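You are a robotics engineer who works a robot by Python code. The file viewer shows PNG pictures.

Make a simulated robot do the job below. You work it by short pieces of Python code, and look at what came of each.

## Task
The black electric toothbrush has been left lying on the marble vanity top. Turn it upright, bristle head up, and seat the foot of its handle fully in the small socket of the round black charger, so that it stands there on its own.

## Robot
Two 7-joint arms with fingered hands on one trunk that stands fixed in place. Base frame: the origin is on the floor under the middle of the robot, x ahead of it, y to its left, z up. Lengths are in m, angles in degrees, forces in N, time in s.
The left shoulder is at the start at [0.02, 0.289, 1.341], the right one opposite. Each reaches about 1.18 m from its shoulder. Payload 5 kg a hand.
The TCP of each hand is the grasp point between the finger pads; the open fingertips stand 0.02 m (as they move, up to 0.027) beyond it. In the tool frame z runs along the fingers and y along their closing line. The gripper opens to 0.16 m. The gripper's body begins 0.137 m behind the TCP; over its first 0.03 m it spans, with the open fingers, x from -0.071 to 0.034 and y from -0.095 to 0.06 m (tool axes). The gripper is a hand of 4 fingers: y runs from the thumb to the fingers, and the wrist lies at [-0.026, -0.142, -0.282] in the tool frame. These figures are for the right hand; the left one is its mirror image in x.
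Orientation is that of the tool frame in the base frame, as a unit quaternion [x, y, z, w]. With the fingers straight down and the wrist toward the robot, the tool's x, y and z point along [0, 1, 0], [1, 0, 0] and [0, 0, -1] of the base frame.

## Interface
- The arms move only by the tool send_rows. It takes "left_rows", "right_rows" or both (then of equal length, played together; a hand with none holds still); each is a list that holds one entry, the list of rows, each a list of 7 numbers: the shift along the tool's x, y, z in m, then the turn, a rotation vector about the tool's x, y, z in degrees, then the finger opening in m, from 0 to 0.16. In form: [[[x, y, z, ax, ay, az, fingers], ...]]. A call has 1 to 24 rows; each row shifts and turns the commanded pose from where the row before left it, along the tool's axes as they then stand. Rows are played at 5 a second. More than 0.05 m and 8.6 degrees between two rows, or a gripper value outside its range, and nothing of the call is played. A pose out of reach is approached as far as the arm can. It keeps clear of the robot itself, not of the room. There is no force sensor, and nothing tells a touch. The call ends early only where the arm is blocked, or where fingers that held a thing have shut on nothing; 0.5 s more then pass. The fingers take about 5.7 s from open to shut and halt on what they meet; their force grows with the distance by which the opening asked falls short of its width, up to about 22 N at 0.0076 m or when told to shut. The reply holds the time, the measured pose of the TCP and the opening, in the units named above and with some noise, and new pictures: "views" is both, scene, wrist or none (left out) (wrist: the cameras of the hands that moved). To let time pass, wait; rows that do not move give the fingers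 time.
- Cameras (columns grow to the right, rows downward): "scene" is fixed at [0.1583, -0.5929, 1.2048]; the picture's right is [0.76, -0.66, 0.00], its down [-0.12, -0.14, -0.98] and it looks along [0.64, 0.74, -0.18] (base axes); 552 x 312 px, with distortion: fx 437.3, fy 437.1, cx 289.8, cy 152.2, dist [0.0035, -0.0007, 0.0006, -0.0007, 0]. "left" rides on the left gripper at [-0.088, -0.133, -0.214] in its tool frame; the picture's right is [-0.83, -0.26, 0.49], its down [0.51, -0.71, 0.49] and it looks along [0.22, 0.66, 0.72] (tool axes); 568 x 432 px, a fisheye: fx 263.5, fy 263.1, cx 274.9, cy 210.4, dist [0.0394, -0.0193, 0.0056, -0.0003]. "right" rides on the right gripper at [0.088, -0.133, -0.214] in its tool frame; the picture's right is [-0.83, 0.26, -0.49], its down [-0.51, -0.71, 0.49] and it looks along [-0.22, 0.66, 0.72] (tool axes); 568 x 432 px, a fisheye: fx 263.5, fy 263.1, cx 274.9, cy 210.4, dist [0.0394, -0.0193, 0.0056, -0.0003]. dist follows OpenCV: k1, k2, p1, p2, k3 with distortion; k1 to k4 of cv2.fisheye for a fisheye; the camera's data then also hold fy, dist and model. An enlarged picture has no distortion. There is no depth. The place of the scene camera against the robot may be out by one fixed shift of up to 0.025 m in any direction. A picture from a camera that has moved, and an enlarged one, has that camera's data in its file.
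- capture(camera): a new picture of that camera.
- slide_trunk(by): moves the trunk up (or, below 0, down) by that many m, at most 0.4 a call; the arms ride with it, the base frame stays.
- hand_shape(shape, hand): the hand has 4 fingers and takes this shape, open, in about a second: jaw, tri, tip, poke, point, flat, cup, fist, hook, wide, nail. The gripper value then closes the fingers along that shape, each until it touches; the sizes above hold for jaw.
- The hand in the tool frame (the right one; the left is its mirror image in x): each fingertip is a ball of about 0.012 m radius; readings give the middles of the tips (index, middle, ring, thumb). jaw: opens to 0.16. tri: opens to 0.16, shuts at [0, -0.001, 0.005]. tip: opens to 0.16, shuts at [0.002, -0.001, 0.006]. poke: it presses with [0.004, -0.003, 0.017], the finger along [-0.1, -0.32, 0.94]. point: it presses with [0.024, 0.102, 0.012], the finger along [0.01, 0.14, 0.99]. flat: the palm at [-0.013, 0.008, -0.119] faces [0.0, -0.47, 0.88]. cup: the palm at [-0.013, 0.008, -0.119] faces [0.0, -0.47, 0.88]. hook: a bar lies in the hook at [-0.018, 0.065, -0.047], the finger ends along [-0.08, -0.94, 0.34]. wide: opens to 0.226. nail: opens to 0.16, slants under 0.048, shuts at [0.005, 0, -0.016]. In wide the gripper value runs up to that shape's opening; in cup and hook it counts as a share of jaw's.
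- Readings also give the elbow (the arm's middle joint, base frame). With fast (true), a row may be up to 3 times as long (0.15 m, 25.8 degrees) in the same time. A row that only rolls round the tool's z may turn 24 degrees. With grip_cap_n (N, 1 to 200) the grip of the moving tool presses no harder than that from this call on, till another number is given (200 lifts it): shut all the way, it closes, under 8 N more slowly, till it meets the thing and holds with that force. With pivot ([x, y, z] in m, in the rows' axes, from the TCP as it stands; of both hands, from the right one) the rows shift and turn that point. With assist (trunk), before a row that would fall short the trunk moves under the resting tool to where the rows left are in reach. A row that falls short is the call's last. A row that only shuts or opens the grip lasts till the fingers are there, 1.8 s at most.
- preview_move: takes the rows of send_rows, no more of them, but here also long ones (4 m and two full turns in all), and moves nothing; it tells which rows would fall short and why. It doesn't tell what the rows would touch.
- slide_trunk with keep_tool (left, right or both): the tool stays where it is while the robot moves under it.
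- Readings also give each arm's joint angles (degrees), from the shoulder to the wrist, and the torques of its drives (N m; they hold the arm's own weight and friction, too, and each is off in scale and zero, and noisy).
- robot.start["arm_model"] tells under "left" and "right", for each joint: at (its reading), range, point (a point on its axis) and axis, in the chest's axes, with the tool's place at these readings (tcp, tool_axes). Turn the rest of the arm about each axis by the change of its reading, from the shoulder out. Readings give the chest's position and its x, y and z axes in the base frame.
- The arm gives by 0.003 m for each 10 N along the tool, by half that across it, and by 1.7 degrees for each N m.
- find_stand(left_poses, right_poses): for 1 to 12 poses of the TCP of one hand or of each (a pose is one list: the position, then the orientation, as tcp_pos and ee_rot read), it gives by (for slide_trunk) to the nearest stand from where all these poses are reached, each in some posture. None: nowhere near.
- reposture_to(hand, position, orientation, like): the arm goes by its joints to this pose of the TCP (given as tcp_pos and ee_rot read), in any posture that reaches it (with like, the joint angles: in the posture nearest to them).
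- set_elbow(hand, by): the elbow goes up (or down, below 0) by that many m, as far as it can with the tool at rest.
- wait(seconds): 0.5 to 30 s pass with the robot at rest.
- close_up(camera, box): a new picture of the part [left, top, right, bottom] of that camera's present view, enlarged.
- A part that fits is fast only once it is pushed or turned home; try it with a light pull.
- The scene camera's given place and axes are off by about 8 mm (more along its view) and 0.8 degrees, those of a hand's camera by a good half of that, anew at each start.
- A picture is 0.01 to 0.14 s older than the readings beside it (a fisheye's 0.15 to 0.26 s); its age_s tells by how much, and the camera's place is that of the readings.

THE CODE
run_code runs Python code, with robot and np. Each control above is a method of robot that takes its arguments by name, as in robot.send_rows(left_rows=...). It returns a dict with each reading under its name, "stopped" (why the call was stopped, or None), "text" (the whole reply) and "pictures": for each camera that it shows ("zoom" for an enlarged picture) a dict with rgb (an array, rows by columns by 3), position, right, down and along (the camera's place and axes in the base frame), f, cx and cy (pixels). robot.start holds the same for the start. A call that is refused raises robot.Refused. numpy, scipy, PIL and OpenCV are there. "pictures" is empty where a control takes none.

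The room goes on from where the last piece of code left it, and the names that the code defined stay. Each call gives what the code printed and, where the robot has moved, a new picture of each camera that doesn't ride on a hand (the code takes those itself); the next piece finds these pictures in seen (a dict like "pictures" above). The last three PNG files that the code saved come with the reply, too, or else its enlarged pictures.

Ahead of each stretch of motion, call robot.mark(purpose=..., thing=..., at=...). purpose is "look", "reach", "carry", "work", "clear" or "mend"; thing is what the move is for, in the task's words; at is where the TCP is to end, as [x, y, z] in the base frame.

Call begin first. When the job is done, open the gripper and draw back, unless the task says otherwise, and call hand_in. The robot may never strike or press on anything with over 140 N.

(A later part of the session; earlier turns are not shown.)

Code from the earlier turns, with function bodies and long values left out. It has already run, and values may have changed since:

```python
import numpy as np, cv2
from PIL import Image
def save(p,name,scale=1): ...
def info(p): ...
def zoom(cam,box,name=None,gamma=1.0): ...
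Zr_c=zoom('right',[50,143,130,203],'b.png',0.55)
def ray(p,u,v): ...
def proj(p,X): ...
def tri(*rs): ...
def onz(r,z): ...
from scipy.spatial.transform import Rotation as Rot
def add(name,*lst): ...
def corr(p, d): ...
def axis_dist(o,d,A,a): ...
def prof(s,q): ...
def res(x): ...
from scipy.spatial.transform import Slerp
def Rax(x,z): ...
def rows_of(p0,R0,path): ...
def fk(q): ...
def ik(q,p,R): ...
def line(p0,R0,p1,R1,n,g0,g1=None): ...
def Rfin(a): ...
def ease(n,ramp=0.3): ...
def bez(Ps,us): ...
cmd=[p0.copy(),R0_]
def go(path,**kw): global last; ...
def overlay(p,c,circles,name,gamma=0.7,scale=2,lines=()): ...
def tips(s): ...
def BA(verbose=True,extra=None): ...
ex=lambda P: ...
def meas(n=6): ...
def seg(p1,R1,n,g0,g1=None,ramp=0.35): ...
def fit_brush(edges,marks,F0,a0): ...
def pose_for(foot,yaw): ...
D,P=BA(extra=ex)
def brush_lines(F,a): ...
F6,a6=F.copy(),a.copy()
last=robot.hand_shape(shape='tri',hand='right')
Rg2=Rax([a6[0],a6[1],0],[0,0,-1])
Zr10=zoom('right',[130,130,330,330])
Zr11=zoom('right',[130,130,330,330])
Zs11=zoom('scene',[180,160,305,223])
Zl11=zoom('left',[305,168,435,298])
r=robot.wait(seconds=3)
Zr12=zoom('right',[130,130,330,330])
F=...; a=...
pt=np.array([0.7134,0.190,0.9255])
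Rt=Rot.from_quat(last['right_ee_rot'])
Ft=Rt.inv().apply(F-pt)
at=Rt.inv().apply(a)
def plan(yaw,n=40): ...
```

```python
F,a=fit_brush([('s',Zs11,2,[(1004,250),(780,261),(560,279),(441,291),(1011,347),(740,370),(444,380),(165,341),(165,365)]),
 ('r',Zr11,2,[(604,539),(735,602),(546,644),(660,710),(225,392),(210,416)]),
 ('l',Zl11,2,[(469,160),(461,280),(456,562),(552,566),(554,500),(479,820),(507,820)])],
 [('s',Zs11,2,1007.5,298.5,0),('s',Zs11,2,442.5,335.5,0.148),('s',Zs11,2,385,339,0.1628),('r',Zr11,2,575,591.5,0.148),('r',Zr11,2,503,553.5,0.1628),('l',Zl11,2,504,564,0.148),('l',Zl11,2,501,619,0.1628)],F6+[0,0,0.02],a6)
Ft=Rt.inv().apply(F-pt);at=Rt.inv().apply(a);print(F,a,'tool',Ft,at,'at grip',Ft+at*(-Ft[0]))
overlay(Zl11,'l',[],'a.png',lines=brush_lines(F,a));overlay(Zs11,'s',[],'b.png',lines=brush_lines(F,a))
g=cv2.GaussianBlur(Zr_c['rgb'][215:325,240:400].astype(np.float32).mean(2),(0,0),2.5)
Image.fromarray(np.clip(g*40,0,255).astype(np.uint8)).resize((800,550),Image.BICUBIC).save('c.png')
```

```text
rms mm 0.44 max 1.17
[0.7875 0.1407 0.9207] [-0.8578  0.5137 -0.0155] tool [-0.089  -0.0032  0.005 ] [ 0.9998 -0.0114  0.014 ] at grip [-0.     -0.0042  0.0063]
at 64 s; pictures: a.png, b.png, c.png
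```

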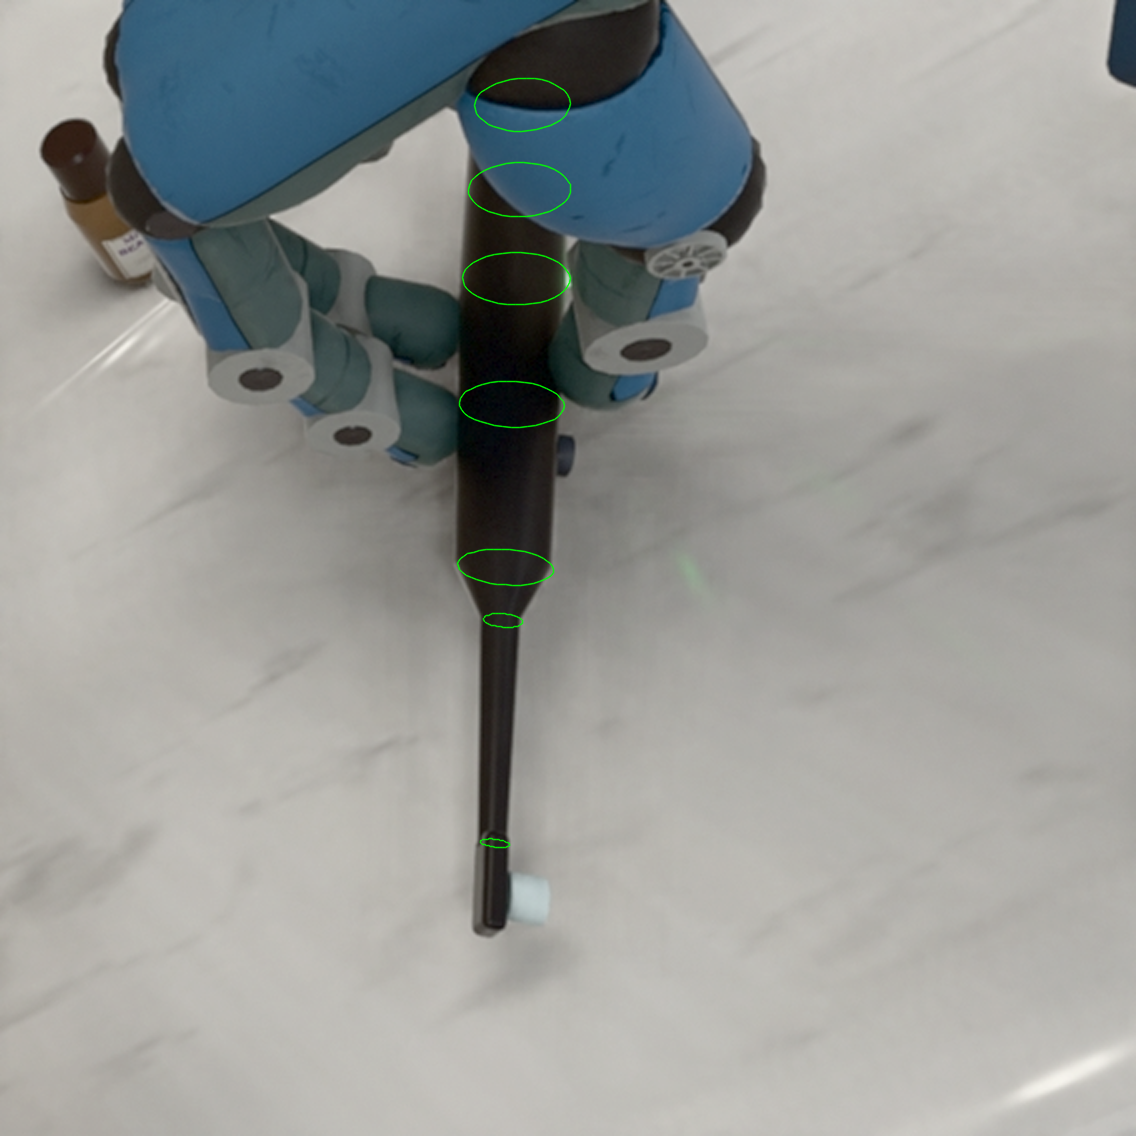

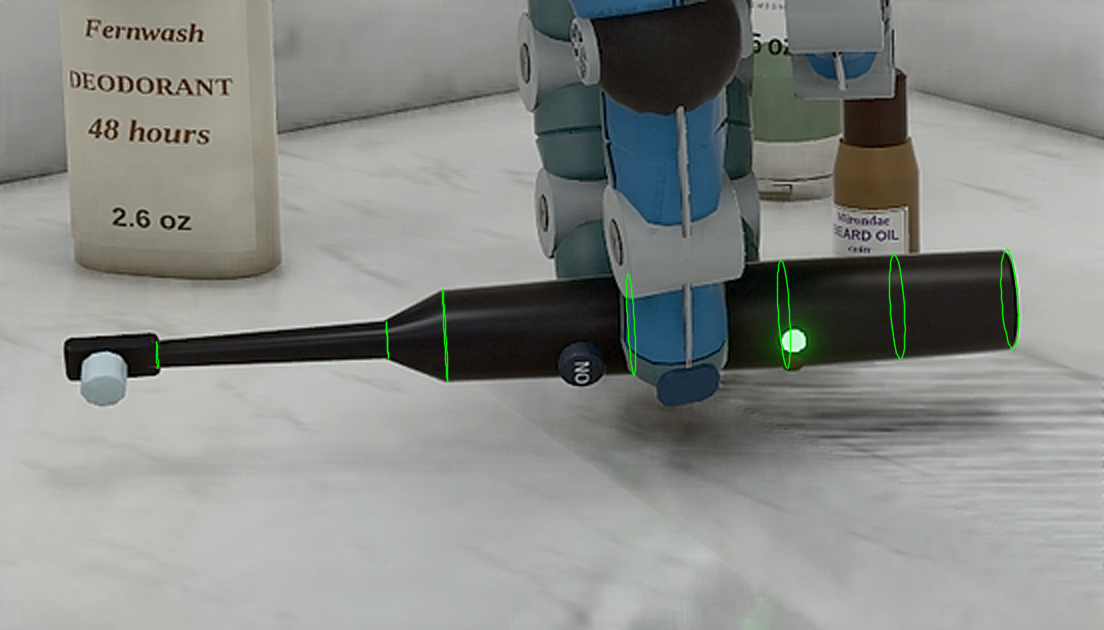

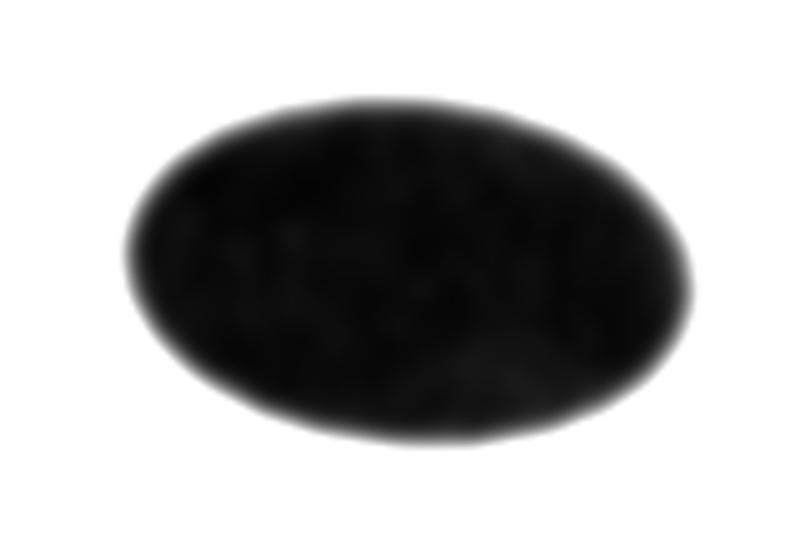

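```python
fe=P['socket']+[0,0,0.014]
pe,Re=pose_for(fe,45)
BZ=[F.copy(),F+[-0.04,-0.06,0.02],fe+[-0.13,0.04,0.015],fe]
sl=Slerp([0,1],Rot.concatenate([cmd[1],Re]))
def part(us): return [(f-sl(min(1,u)).apply(Ft),sl(min(1,u)),0.0) for f,u in zip(bez(BZ,us),us)]
path=part(0.6*ease(24,0.2))
pv=robot.preview_move(right_rows=[rows_of(cmd[0],cmd[1],path)]);print(pv['text'],pe)
if pv['text'].startswith('every row'):
    robot.mark(purpose='carry',thing='black electric toothbrush',at=[float(v) for v in pe])
    go(path);st13=last
    L13=robot.capture(camera='left')['pictures']['left'];save(L13,'c.png',2)
    Zr13=zoom('right',[130,130,330,330]);overlay(Zr13,'r',[],'b.png')
```

```text
every row is in reach
right fingertips at the last pose, as now bent (base frame): [[0.781, 0.093, 1.037], [0.79, 0.074, 1.013], [0.74, -0.029, 1.036], [0.741, 0.086, 1.009]] [ 0.8605 -0.0075  1.0311]
stopped None
t 70.0
right_tcp_pos [0.7636, 0.0801, 1.0194]
right_ee_rot [0.581, 0.647, 0.455, -0.191]
right_opening 0.0186
right_shape tri
right_fingertips [[0.0165, 0.0192, 0.0068], [-0.0144, 0.0219, 0.0058], [-0.0451, -0.0067, -0.1029], [-0.0005, -0.0277, 0.0049]]
right_joint angles [72.2, 34.3, 81.2, 101.1, -22.6, 32.6, -26.3]
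right_joint torques [50.34, 0.83, 28.26, -1.46, -1.97, 0.91, -0.43]
right_elbow [0.3853, -0.5141, 1.2155]
chest position [0.0078, 0.0018, 1.3374]
err [-0.0007 -0.0008 -0.0014] [ 0.1589 -0.167  -0.0491]
at 70 s; pictures: scene, c.png, b.png
```

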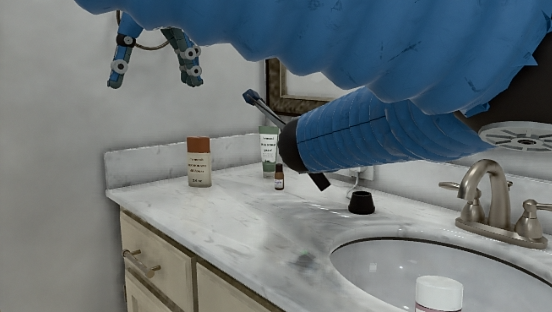

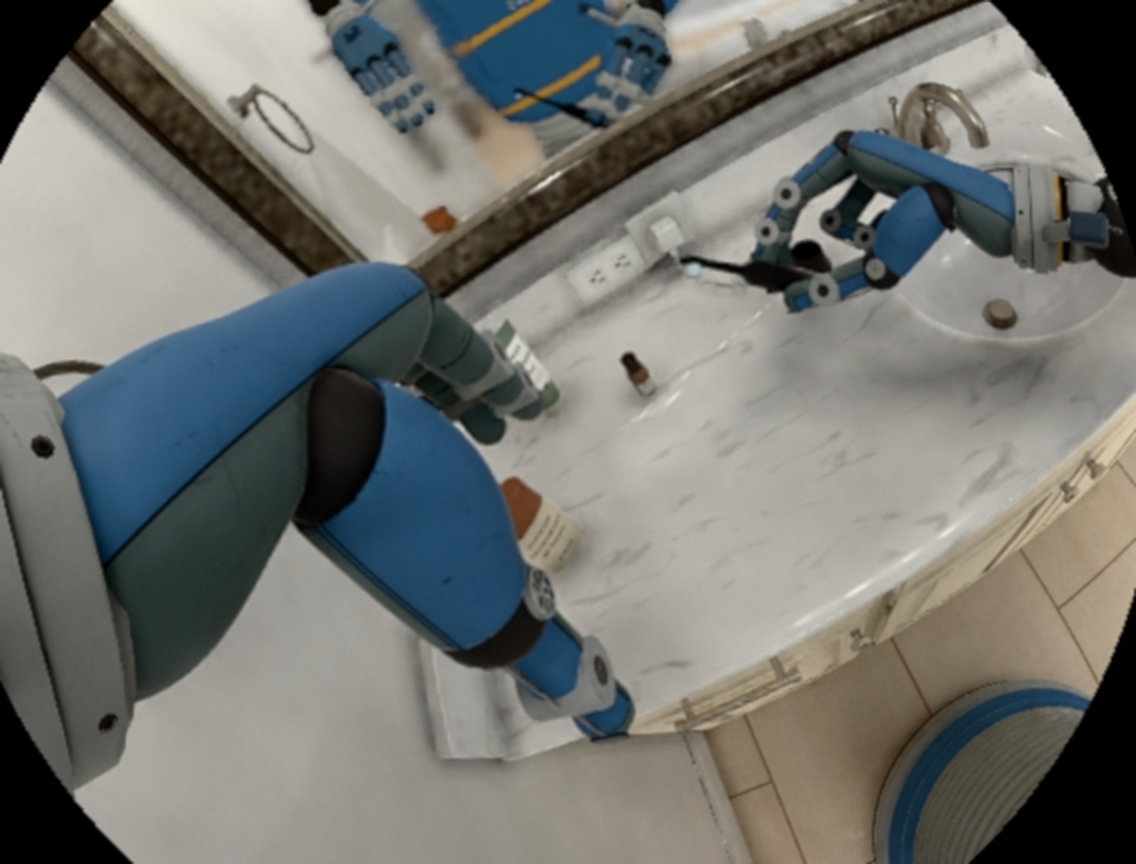

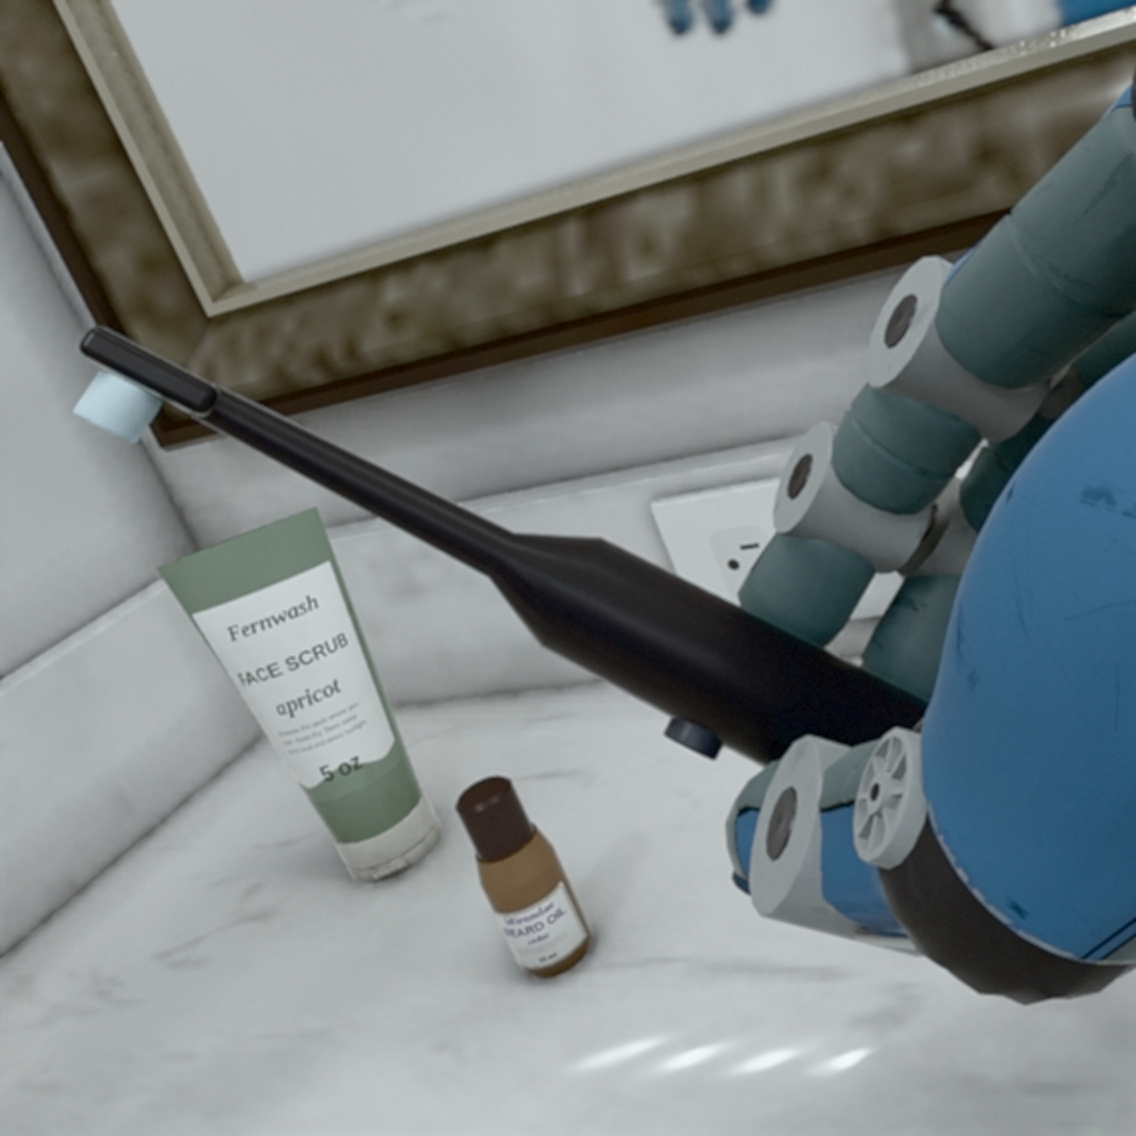

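```python
Zs13=zoom('scene',[295,160,395,220])
def held(s):
    R=Rot.from_quat(s['right_ee_rot']);return np.array(s['right_tcp_pos'])+R.apply(Ft),R.apply(at)
t_=np.linspace(0,2*np.pi,50)
def ring(c,r): return np.array(c)+r*np.stack([np.cos(t_),np.sin(t_),0*t_],1)
sock=[ring(P['socket'],0.0164)]
overlay(Zs13,'s',[],'a.png',lines=brush_lines(*held(last))+sock)
path=part(0.6+0.4*ease(17,0.3))
pv=robot.preview_move(right_rows=[rows_of(cmd[0],cmd[1],path)]);print(pv['text'],pe)
if pv['text'].startswith('every row'):
    go(path);st14=last
    Zl14=zoom('left',[335,60,445,165]);overlay(Zl14,'l',[],'c.png',lines=brush_lines(*held(last))+sock)
    Zr14=zoom('right',[130,130,330,330]);overlay(Zr14,'r',[],'b.png',lines=brush_lines(*held(last)))
```

```text
every row is in reach
right fingertips at the last pose, as now bent (base frame): [[0.879, -0.017, 1.047], [0.88, -0.019, 1.016], [0.783, -0.075, 0.985], [0.844, 0.015, 1.032]] [ 0.8605 -0.0075  1.0311]
stopped None
t 73.8
right_tcp_pos [0.8604, -0.0083, 1.0312]
right_ee_rot [0.65, 0.267, 0.655, -0.278]
right_opening 0.0186
right_shape tri
right_fingertips [[0.0165, 0.0192, 0.0068], [-0.0144, 0.0219, 0.0058], [-0.0451, -0.0067, -0.1029], [-0.0005, -0.0277, 0.0049]]
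right_joint angles [47.3, 25.7, 105.1, 90.5, -42.4, 53.4, 7.6]
right_joint torques [48.39, -0.45, 23.89, 6.33, -3.94, 0.42, -0.63]
right_elbow [0.3325, -0.4512, 1.0622]
chest position [0.0097, 0.0011, 1.3385]
err [-0.0001 -0.0008  0.0001] [-0.0488  0.0672  0.3338]
at 74 s; pictures: scene, a.png, c.png, b.png
```

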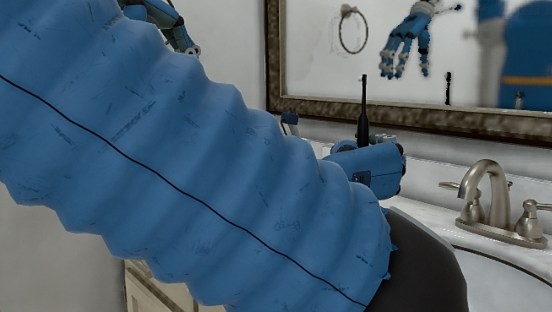

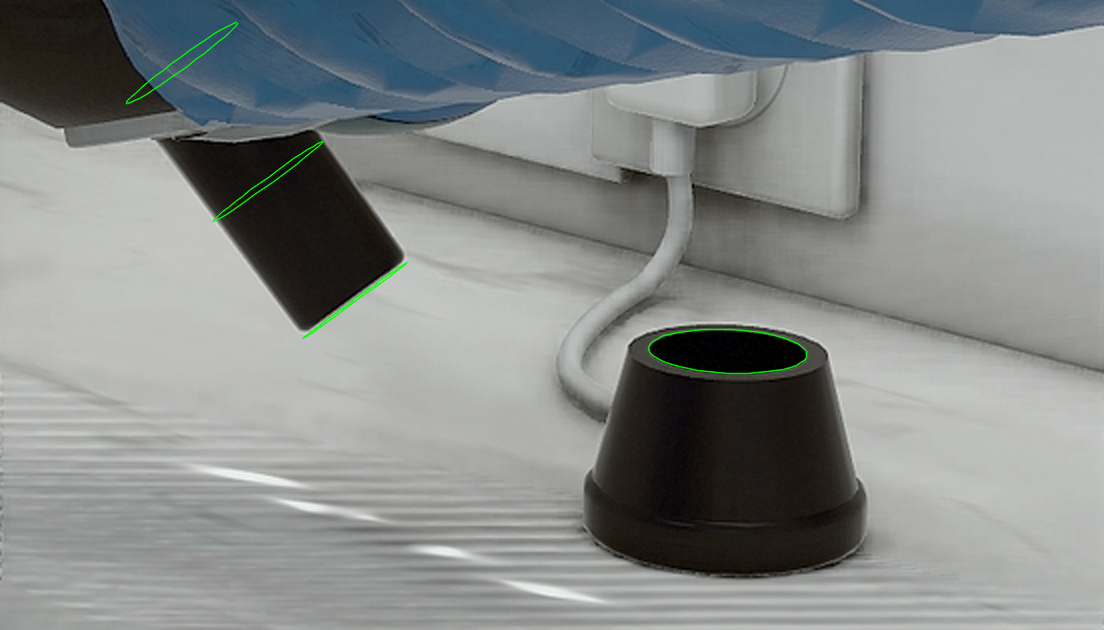

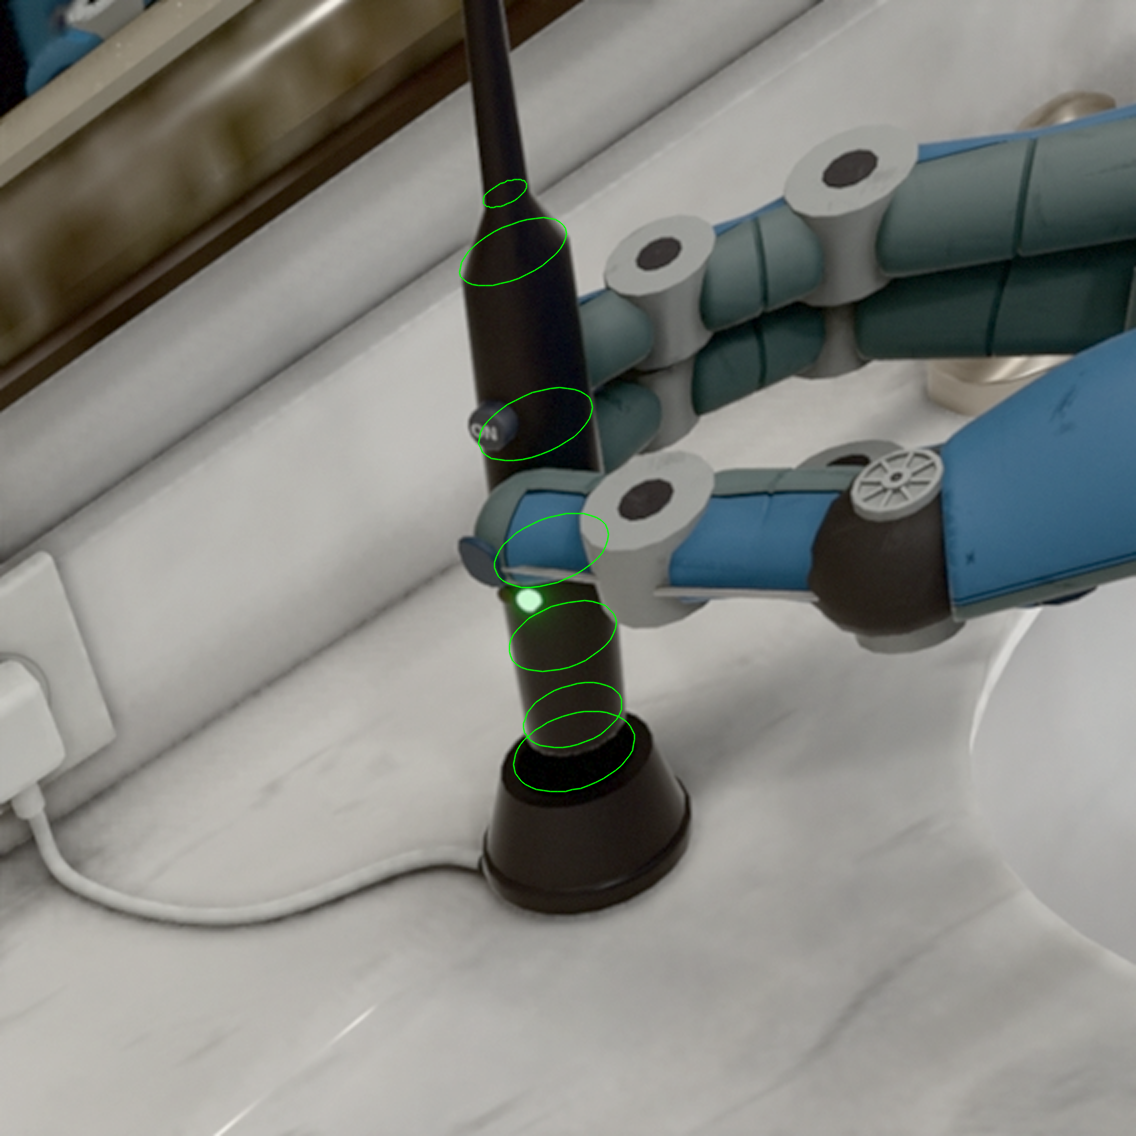

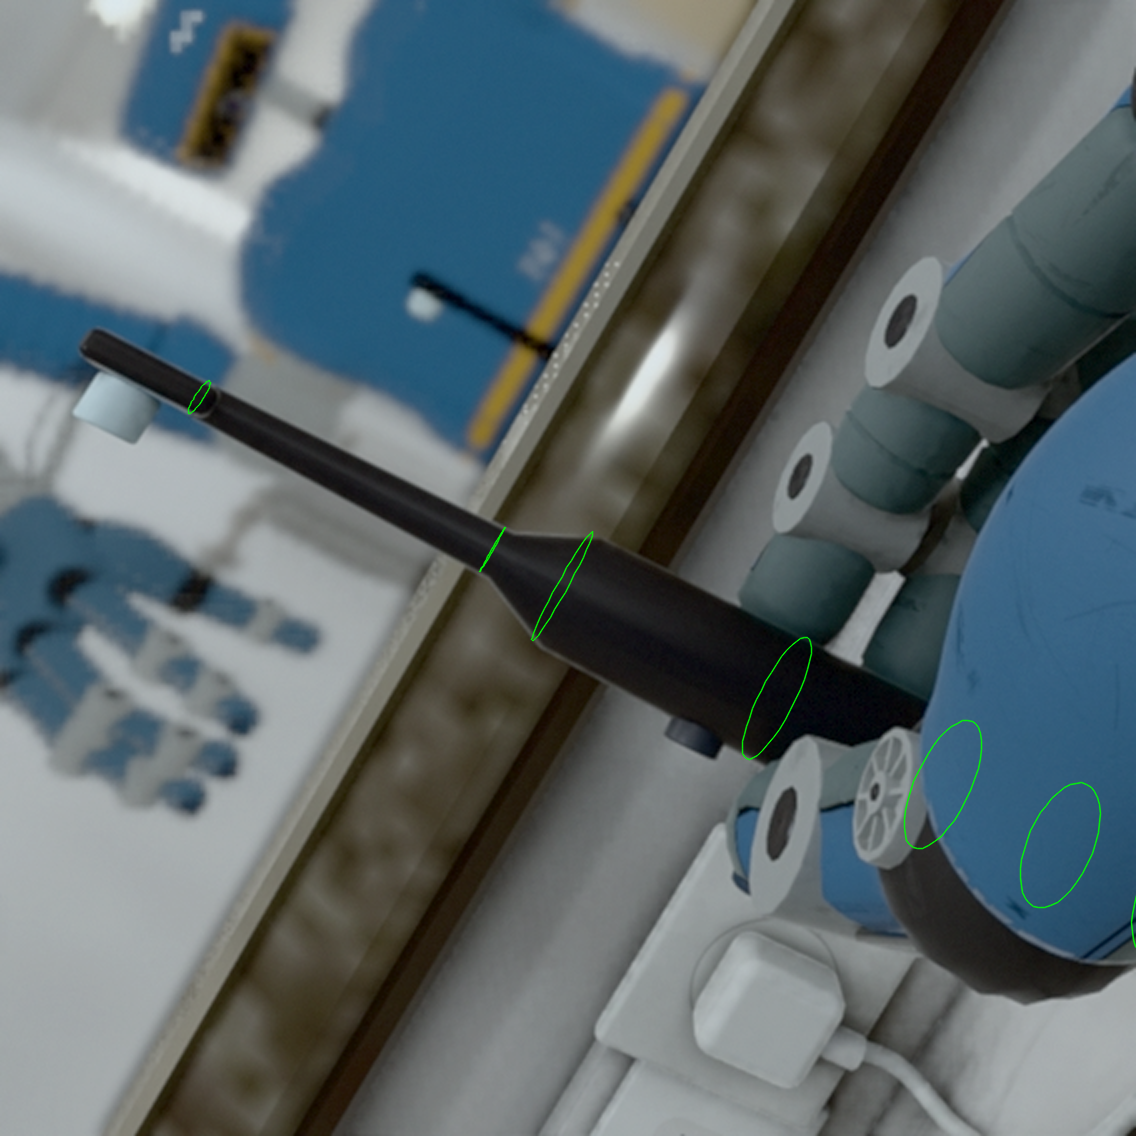

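```python
Zs14=zoom('scene',[290,68,440,153]);overlay(Zs14,'s',[],'a.png',lines=[np.array([P['socket']+[0,0,z] for z in (0.0,0.3)])])
Zl14b=zoom('left',[375,100,430,150]);overlay(Zl14b,'l',[],'b.png',gamma=0.5)
overlay(Zl14b,'l',[],'c.png',gamma=0.5,lines=brush_lines(*held(last))+sock)
```

```text
at 74 s; pictures: a.png, b.png, c.png
```

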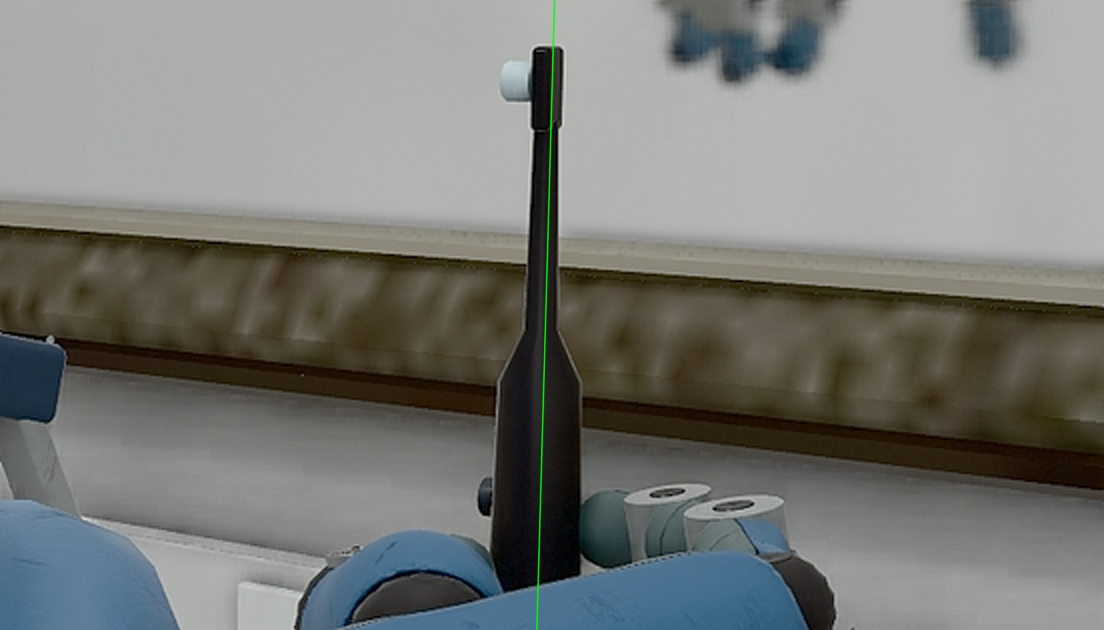

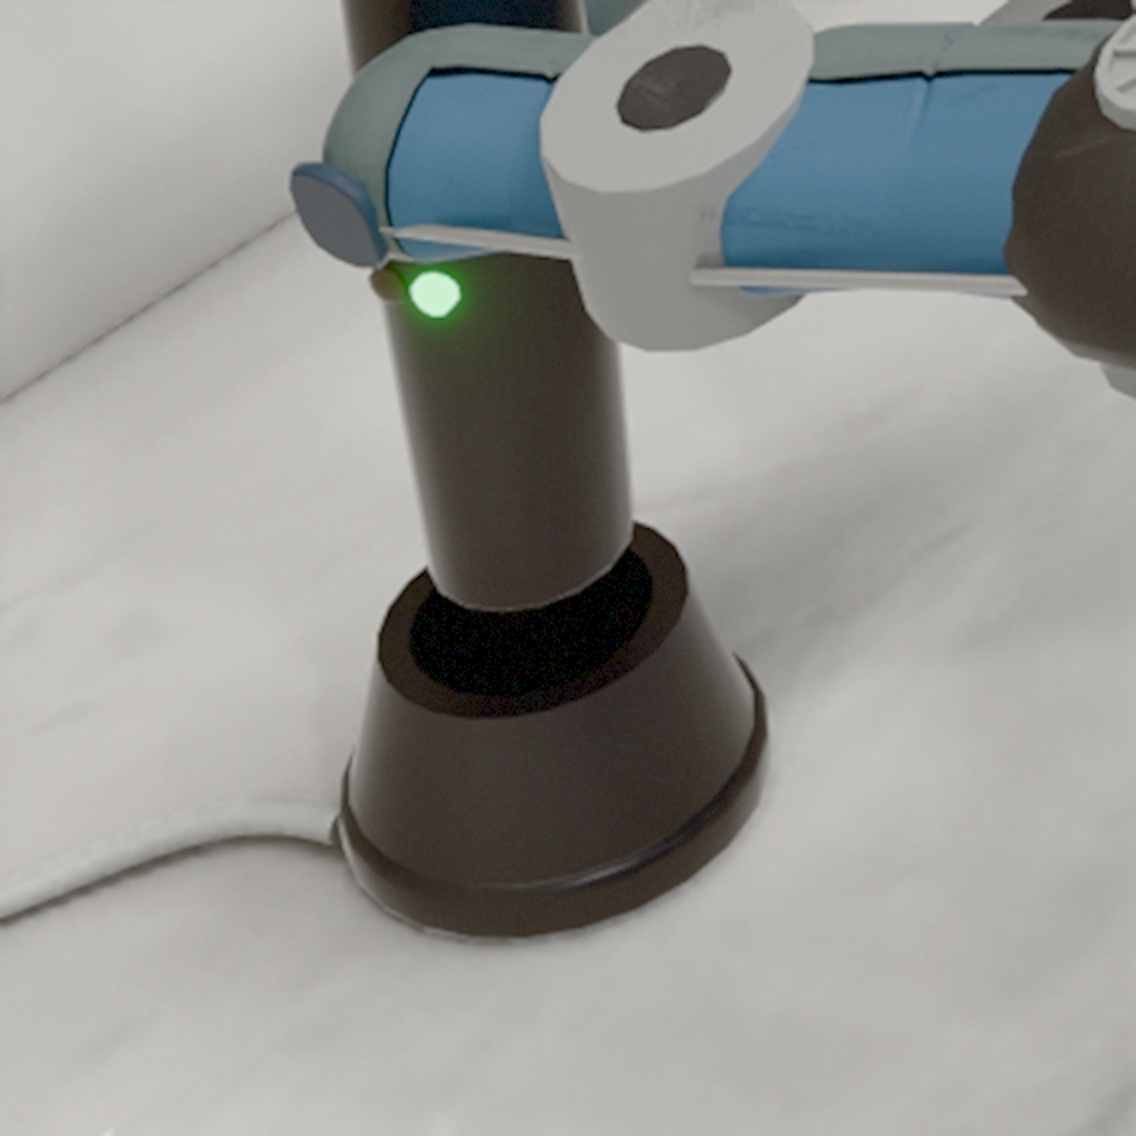

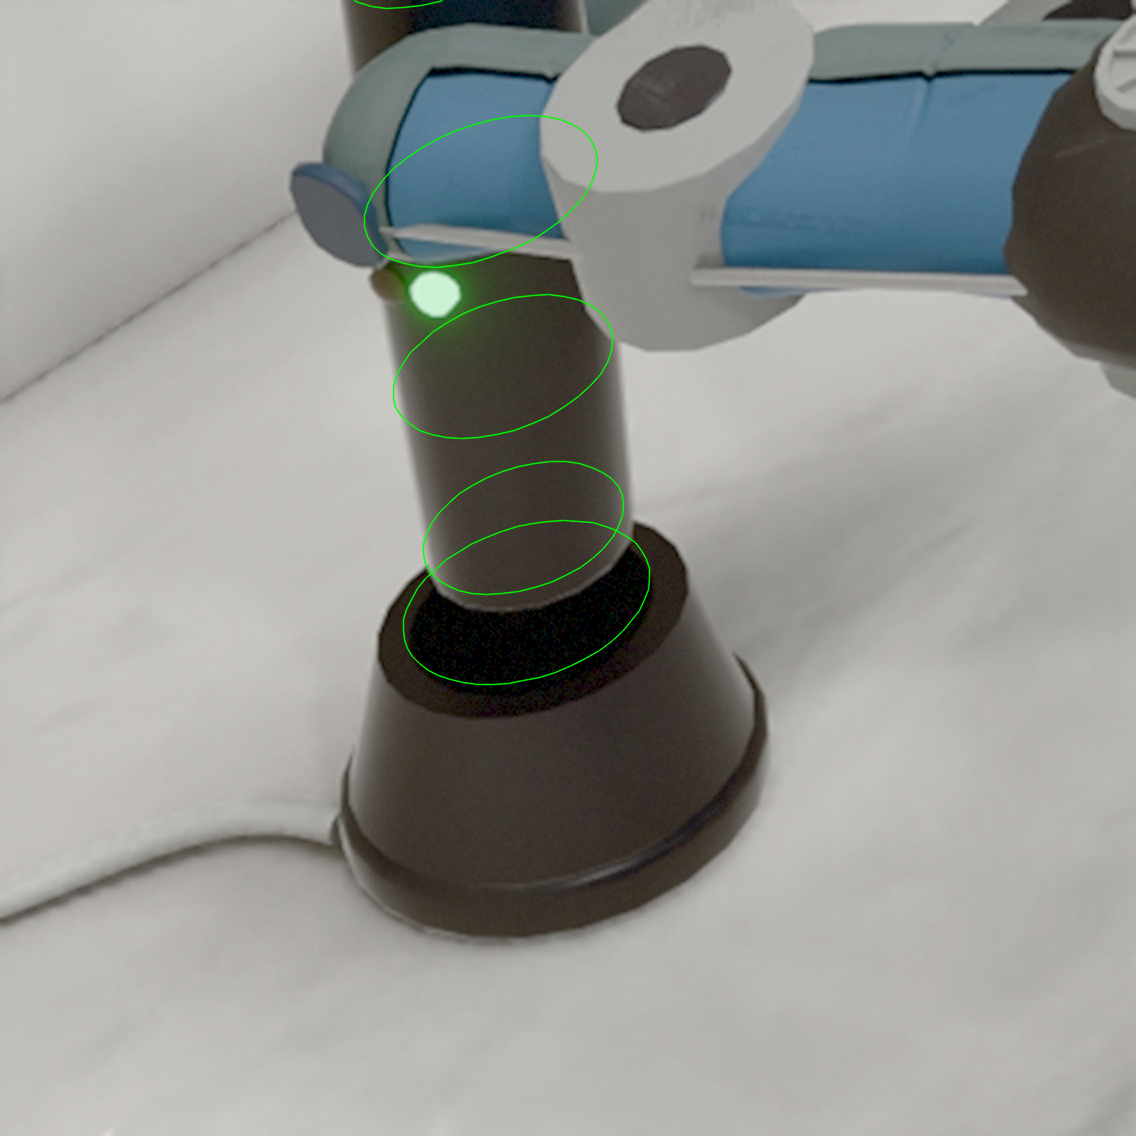

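```python
pc=cmd[0]+[0.0015,0.0002,0]
robot.mark(purpose='carry',thing='black electric toothbrush',at=[float(pc[0]),float(pc[1]),0.987])
us=ease(10,0.4)
path=[(cmd[0]+(pc-cmd[0])*min(1,u/0.25)+[0,0,-0.032*u],cmd[1],0.0) for u in us]
go(path);st15=last
Zl15=zoom('left',[335,60,445,165]);overlay(Zl15,'l',[],'c.png',lines=sock)
Zr15=zoom('right',[130,130,330,330]);overlay(Zr15,'r',[],'b.png')
L15=robot.capture(camera='left')['pictures']['left'];save(L15,'a.png',2)
```

```text
stopped None
t 75.8
right_tcp_pos [0.8623, -0.0071, 0.9998]
right_ee_rot [0.65, 0.266, 0.656, -0.277]
right_opening 0.0186
right_shape tri
right_fingertips [[0.0157, 0.0209, 0.0072], [-0.0144, 0.0219, 0.0058], [-0.0451, -0.0067, -0.1029], [0.001, -0.0262, 0.005]]
right_joint angles [45.6, 24.4, 104.8, 86.8, -46.4, 52.1, 11.2]
right_joint torques [48.45, -0.86, 22.42, 5.98, -3.78, 0.78, -0.63]
right_elbow [0.3255, -0.4421, 1.0516]
chest position [0.0097, 0.0012, 1.3387]
err [0.0003 0.0002 0.0007] [-0.0177 -0.006   0.1524]
at 76 s; pictures: scene, c.png, b.png, a.png
```

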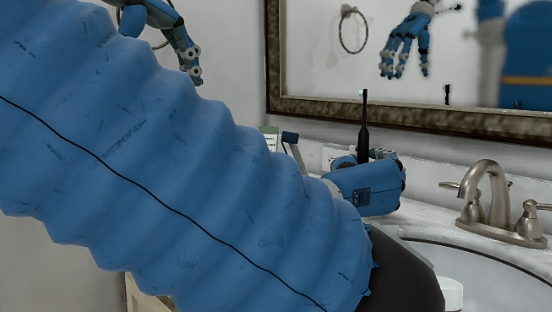

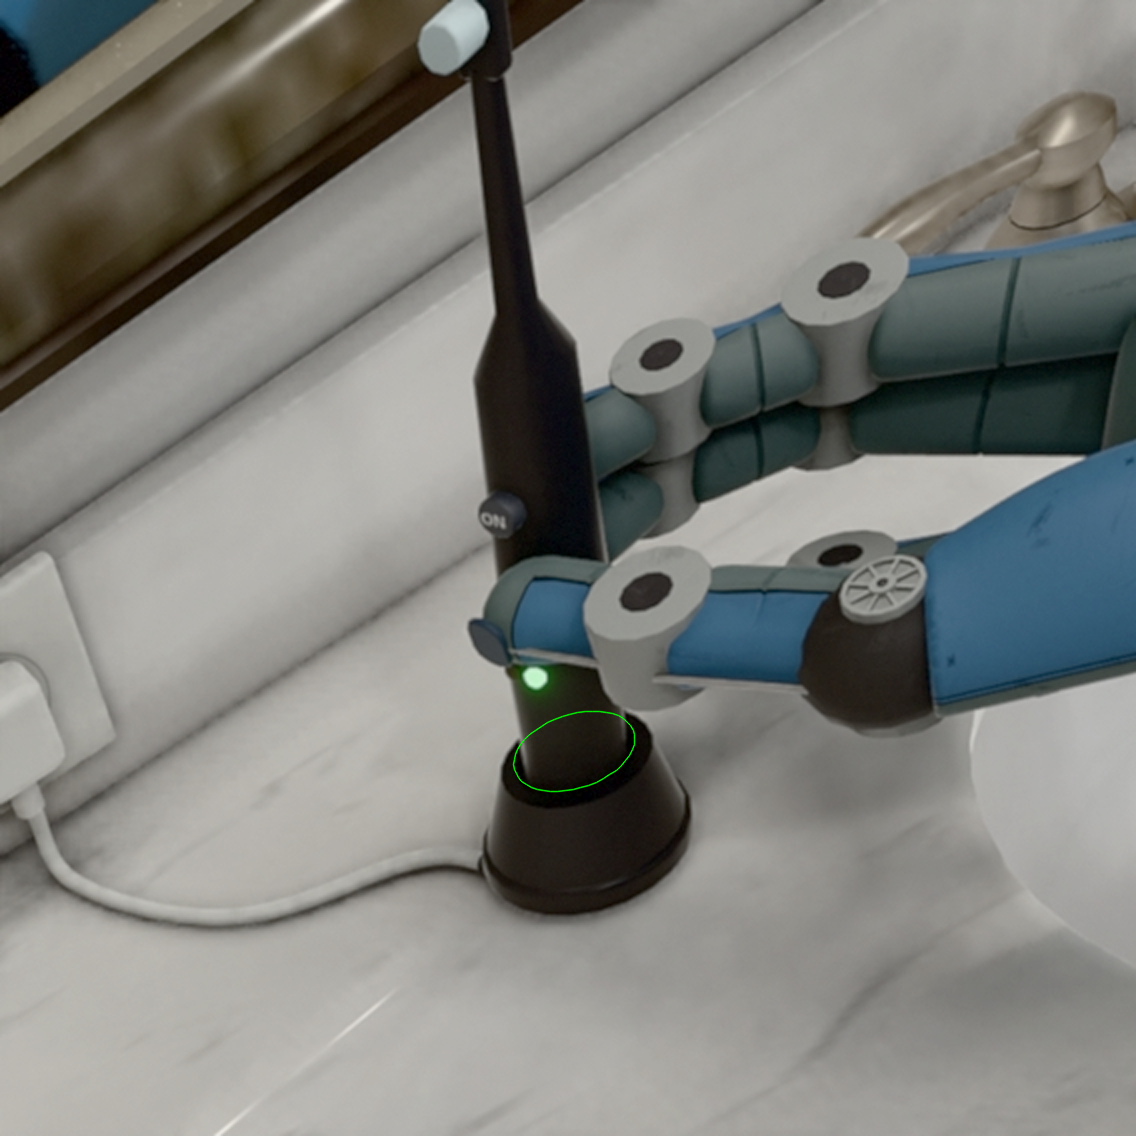

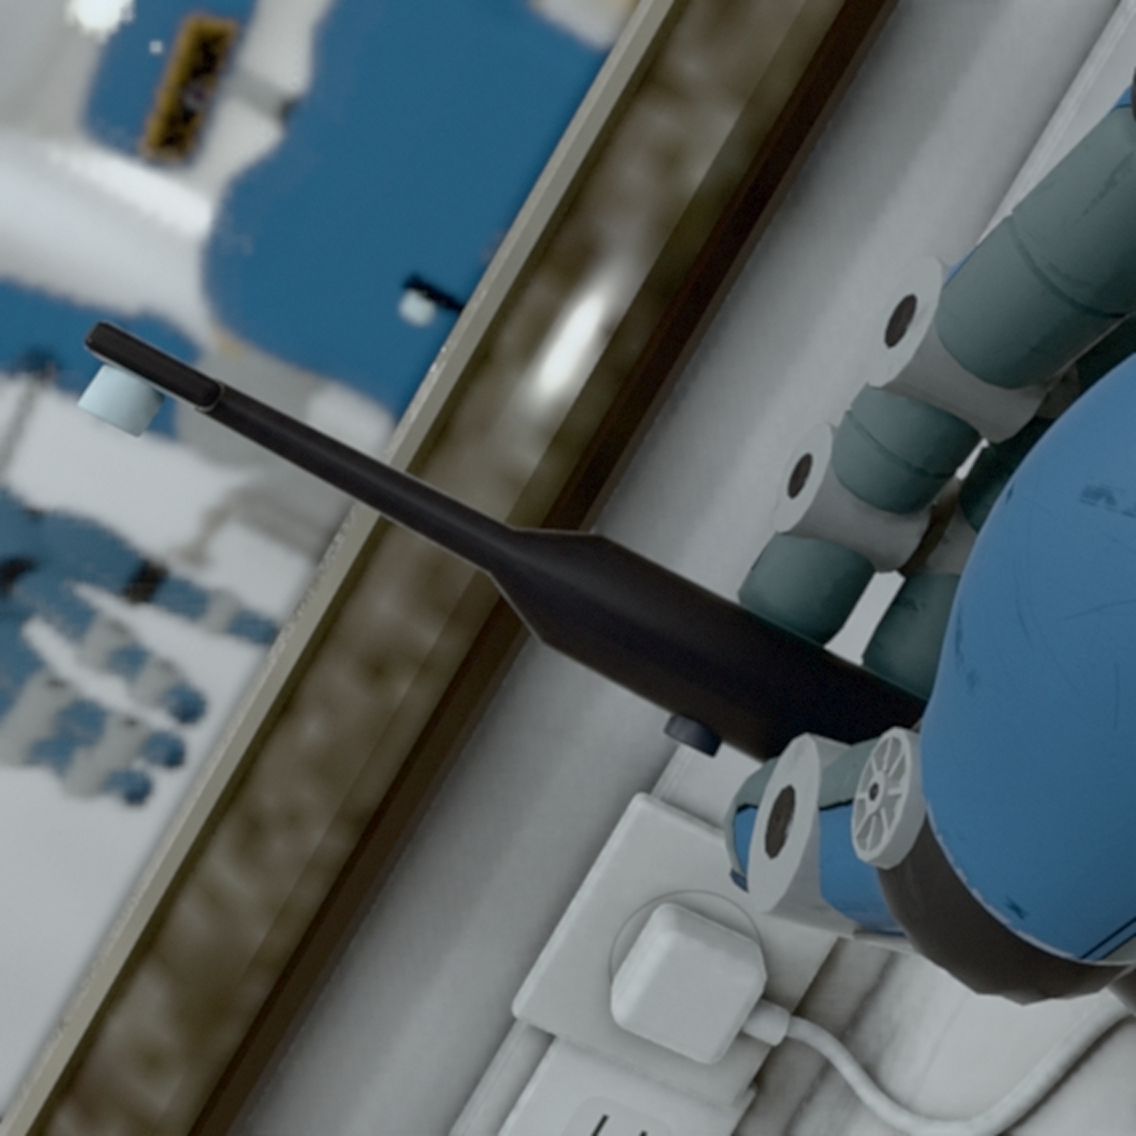

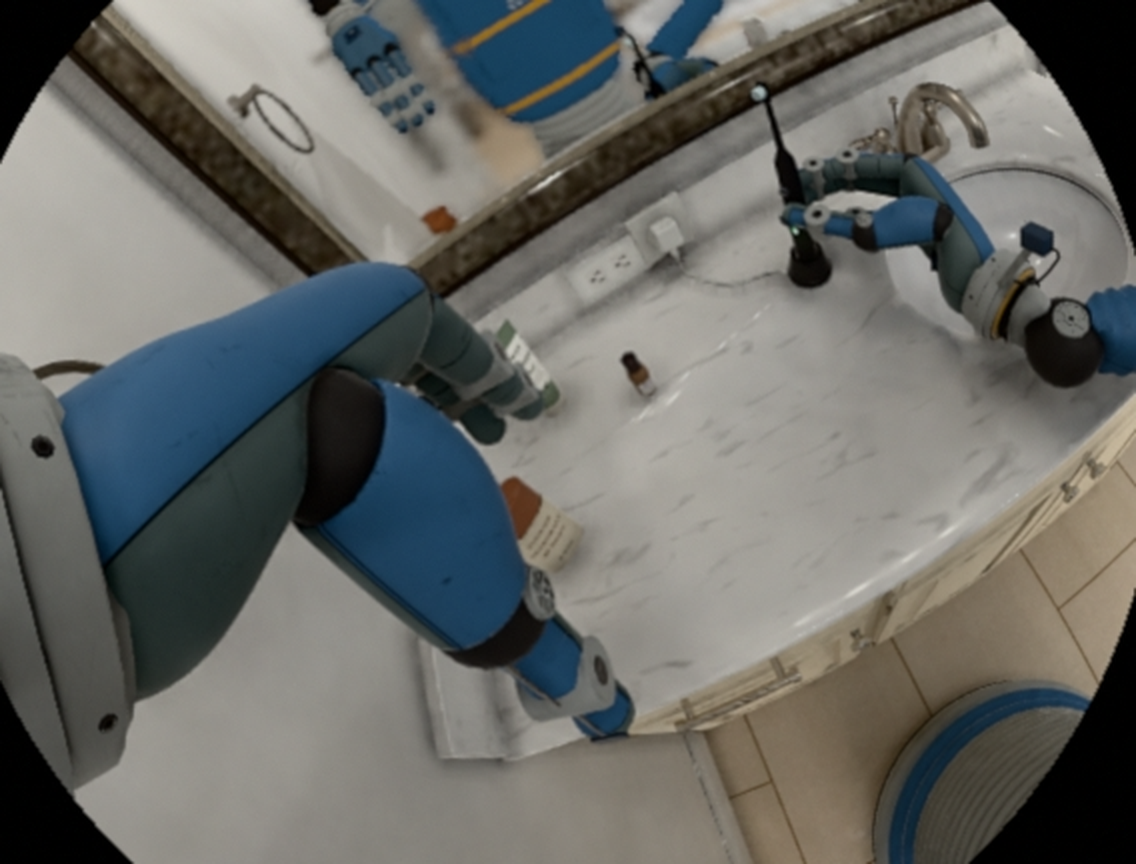

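```python
robot.mark(purpose='work',thing='black electric toothbrush',at=[float(pc[0]),float(pc[1]),0.987])
Zs15=zoom('scene',[320,80,420,160])
go(seg(cmd[0]+[0,0,-0.008],cmd[1],4,0.0));st16=last
Zl16=zoom('left',[335,60,445,165]);overlay(Zl16,'l',[],'c.png',lines=sock)
Zr16=zoom('right',[130,130,330,330]);overlay(Zr16,'r',[],'b.png')
Zs16=zoom('scene',[320,80,420,160])
Image.fromarray(np.vstack([Zs15['rgb'],Zs16['rgb']])).resize((1104,1260),Image.BICUBIC).save('a.png')
```

```text
stopped None
t 77.2
right_tcp_pos [0.8621, -0.0082, 0.9922]
right_ee_rot [0.651, 0.266, 0.655, -0.277]
right_opening 0.0192
right_shape tri
right_fingertips [[0.0157, 0.0209, 0.0072], [-0.0144, 0.0219, 0.0058], [-0.0451, -0.0067, -0.1029], [-0.0005, -0.0281, 0.0044]]
right_joint angles [45.4, 24.2, 104.5, 85.8, -47.2, 51.9, 12.2]
right_joint torques [48.62, 0.49, 22.71, 6.71, -3.77, 0.91, -0.72]
right_elbow [0.3247, -0.4424, 1.0507]
chest position [0.0096, 0.0011, 1.3387]
err [ 0.0001 -0.0009  0.0011] [-0.0797  0.1437  0.1537]
at 77 s; pictures: scene, c.png, b.png, a.png
```

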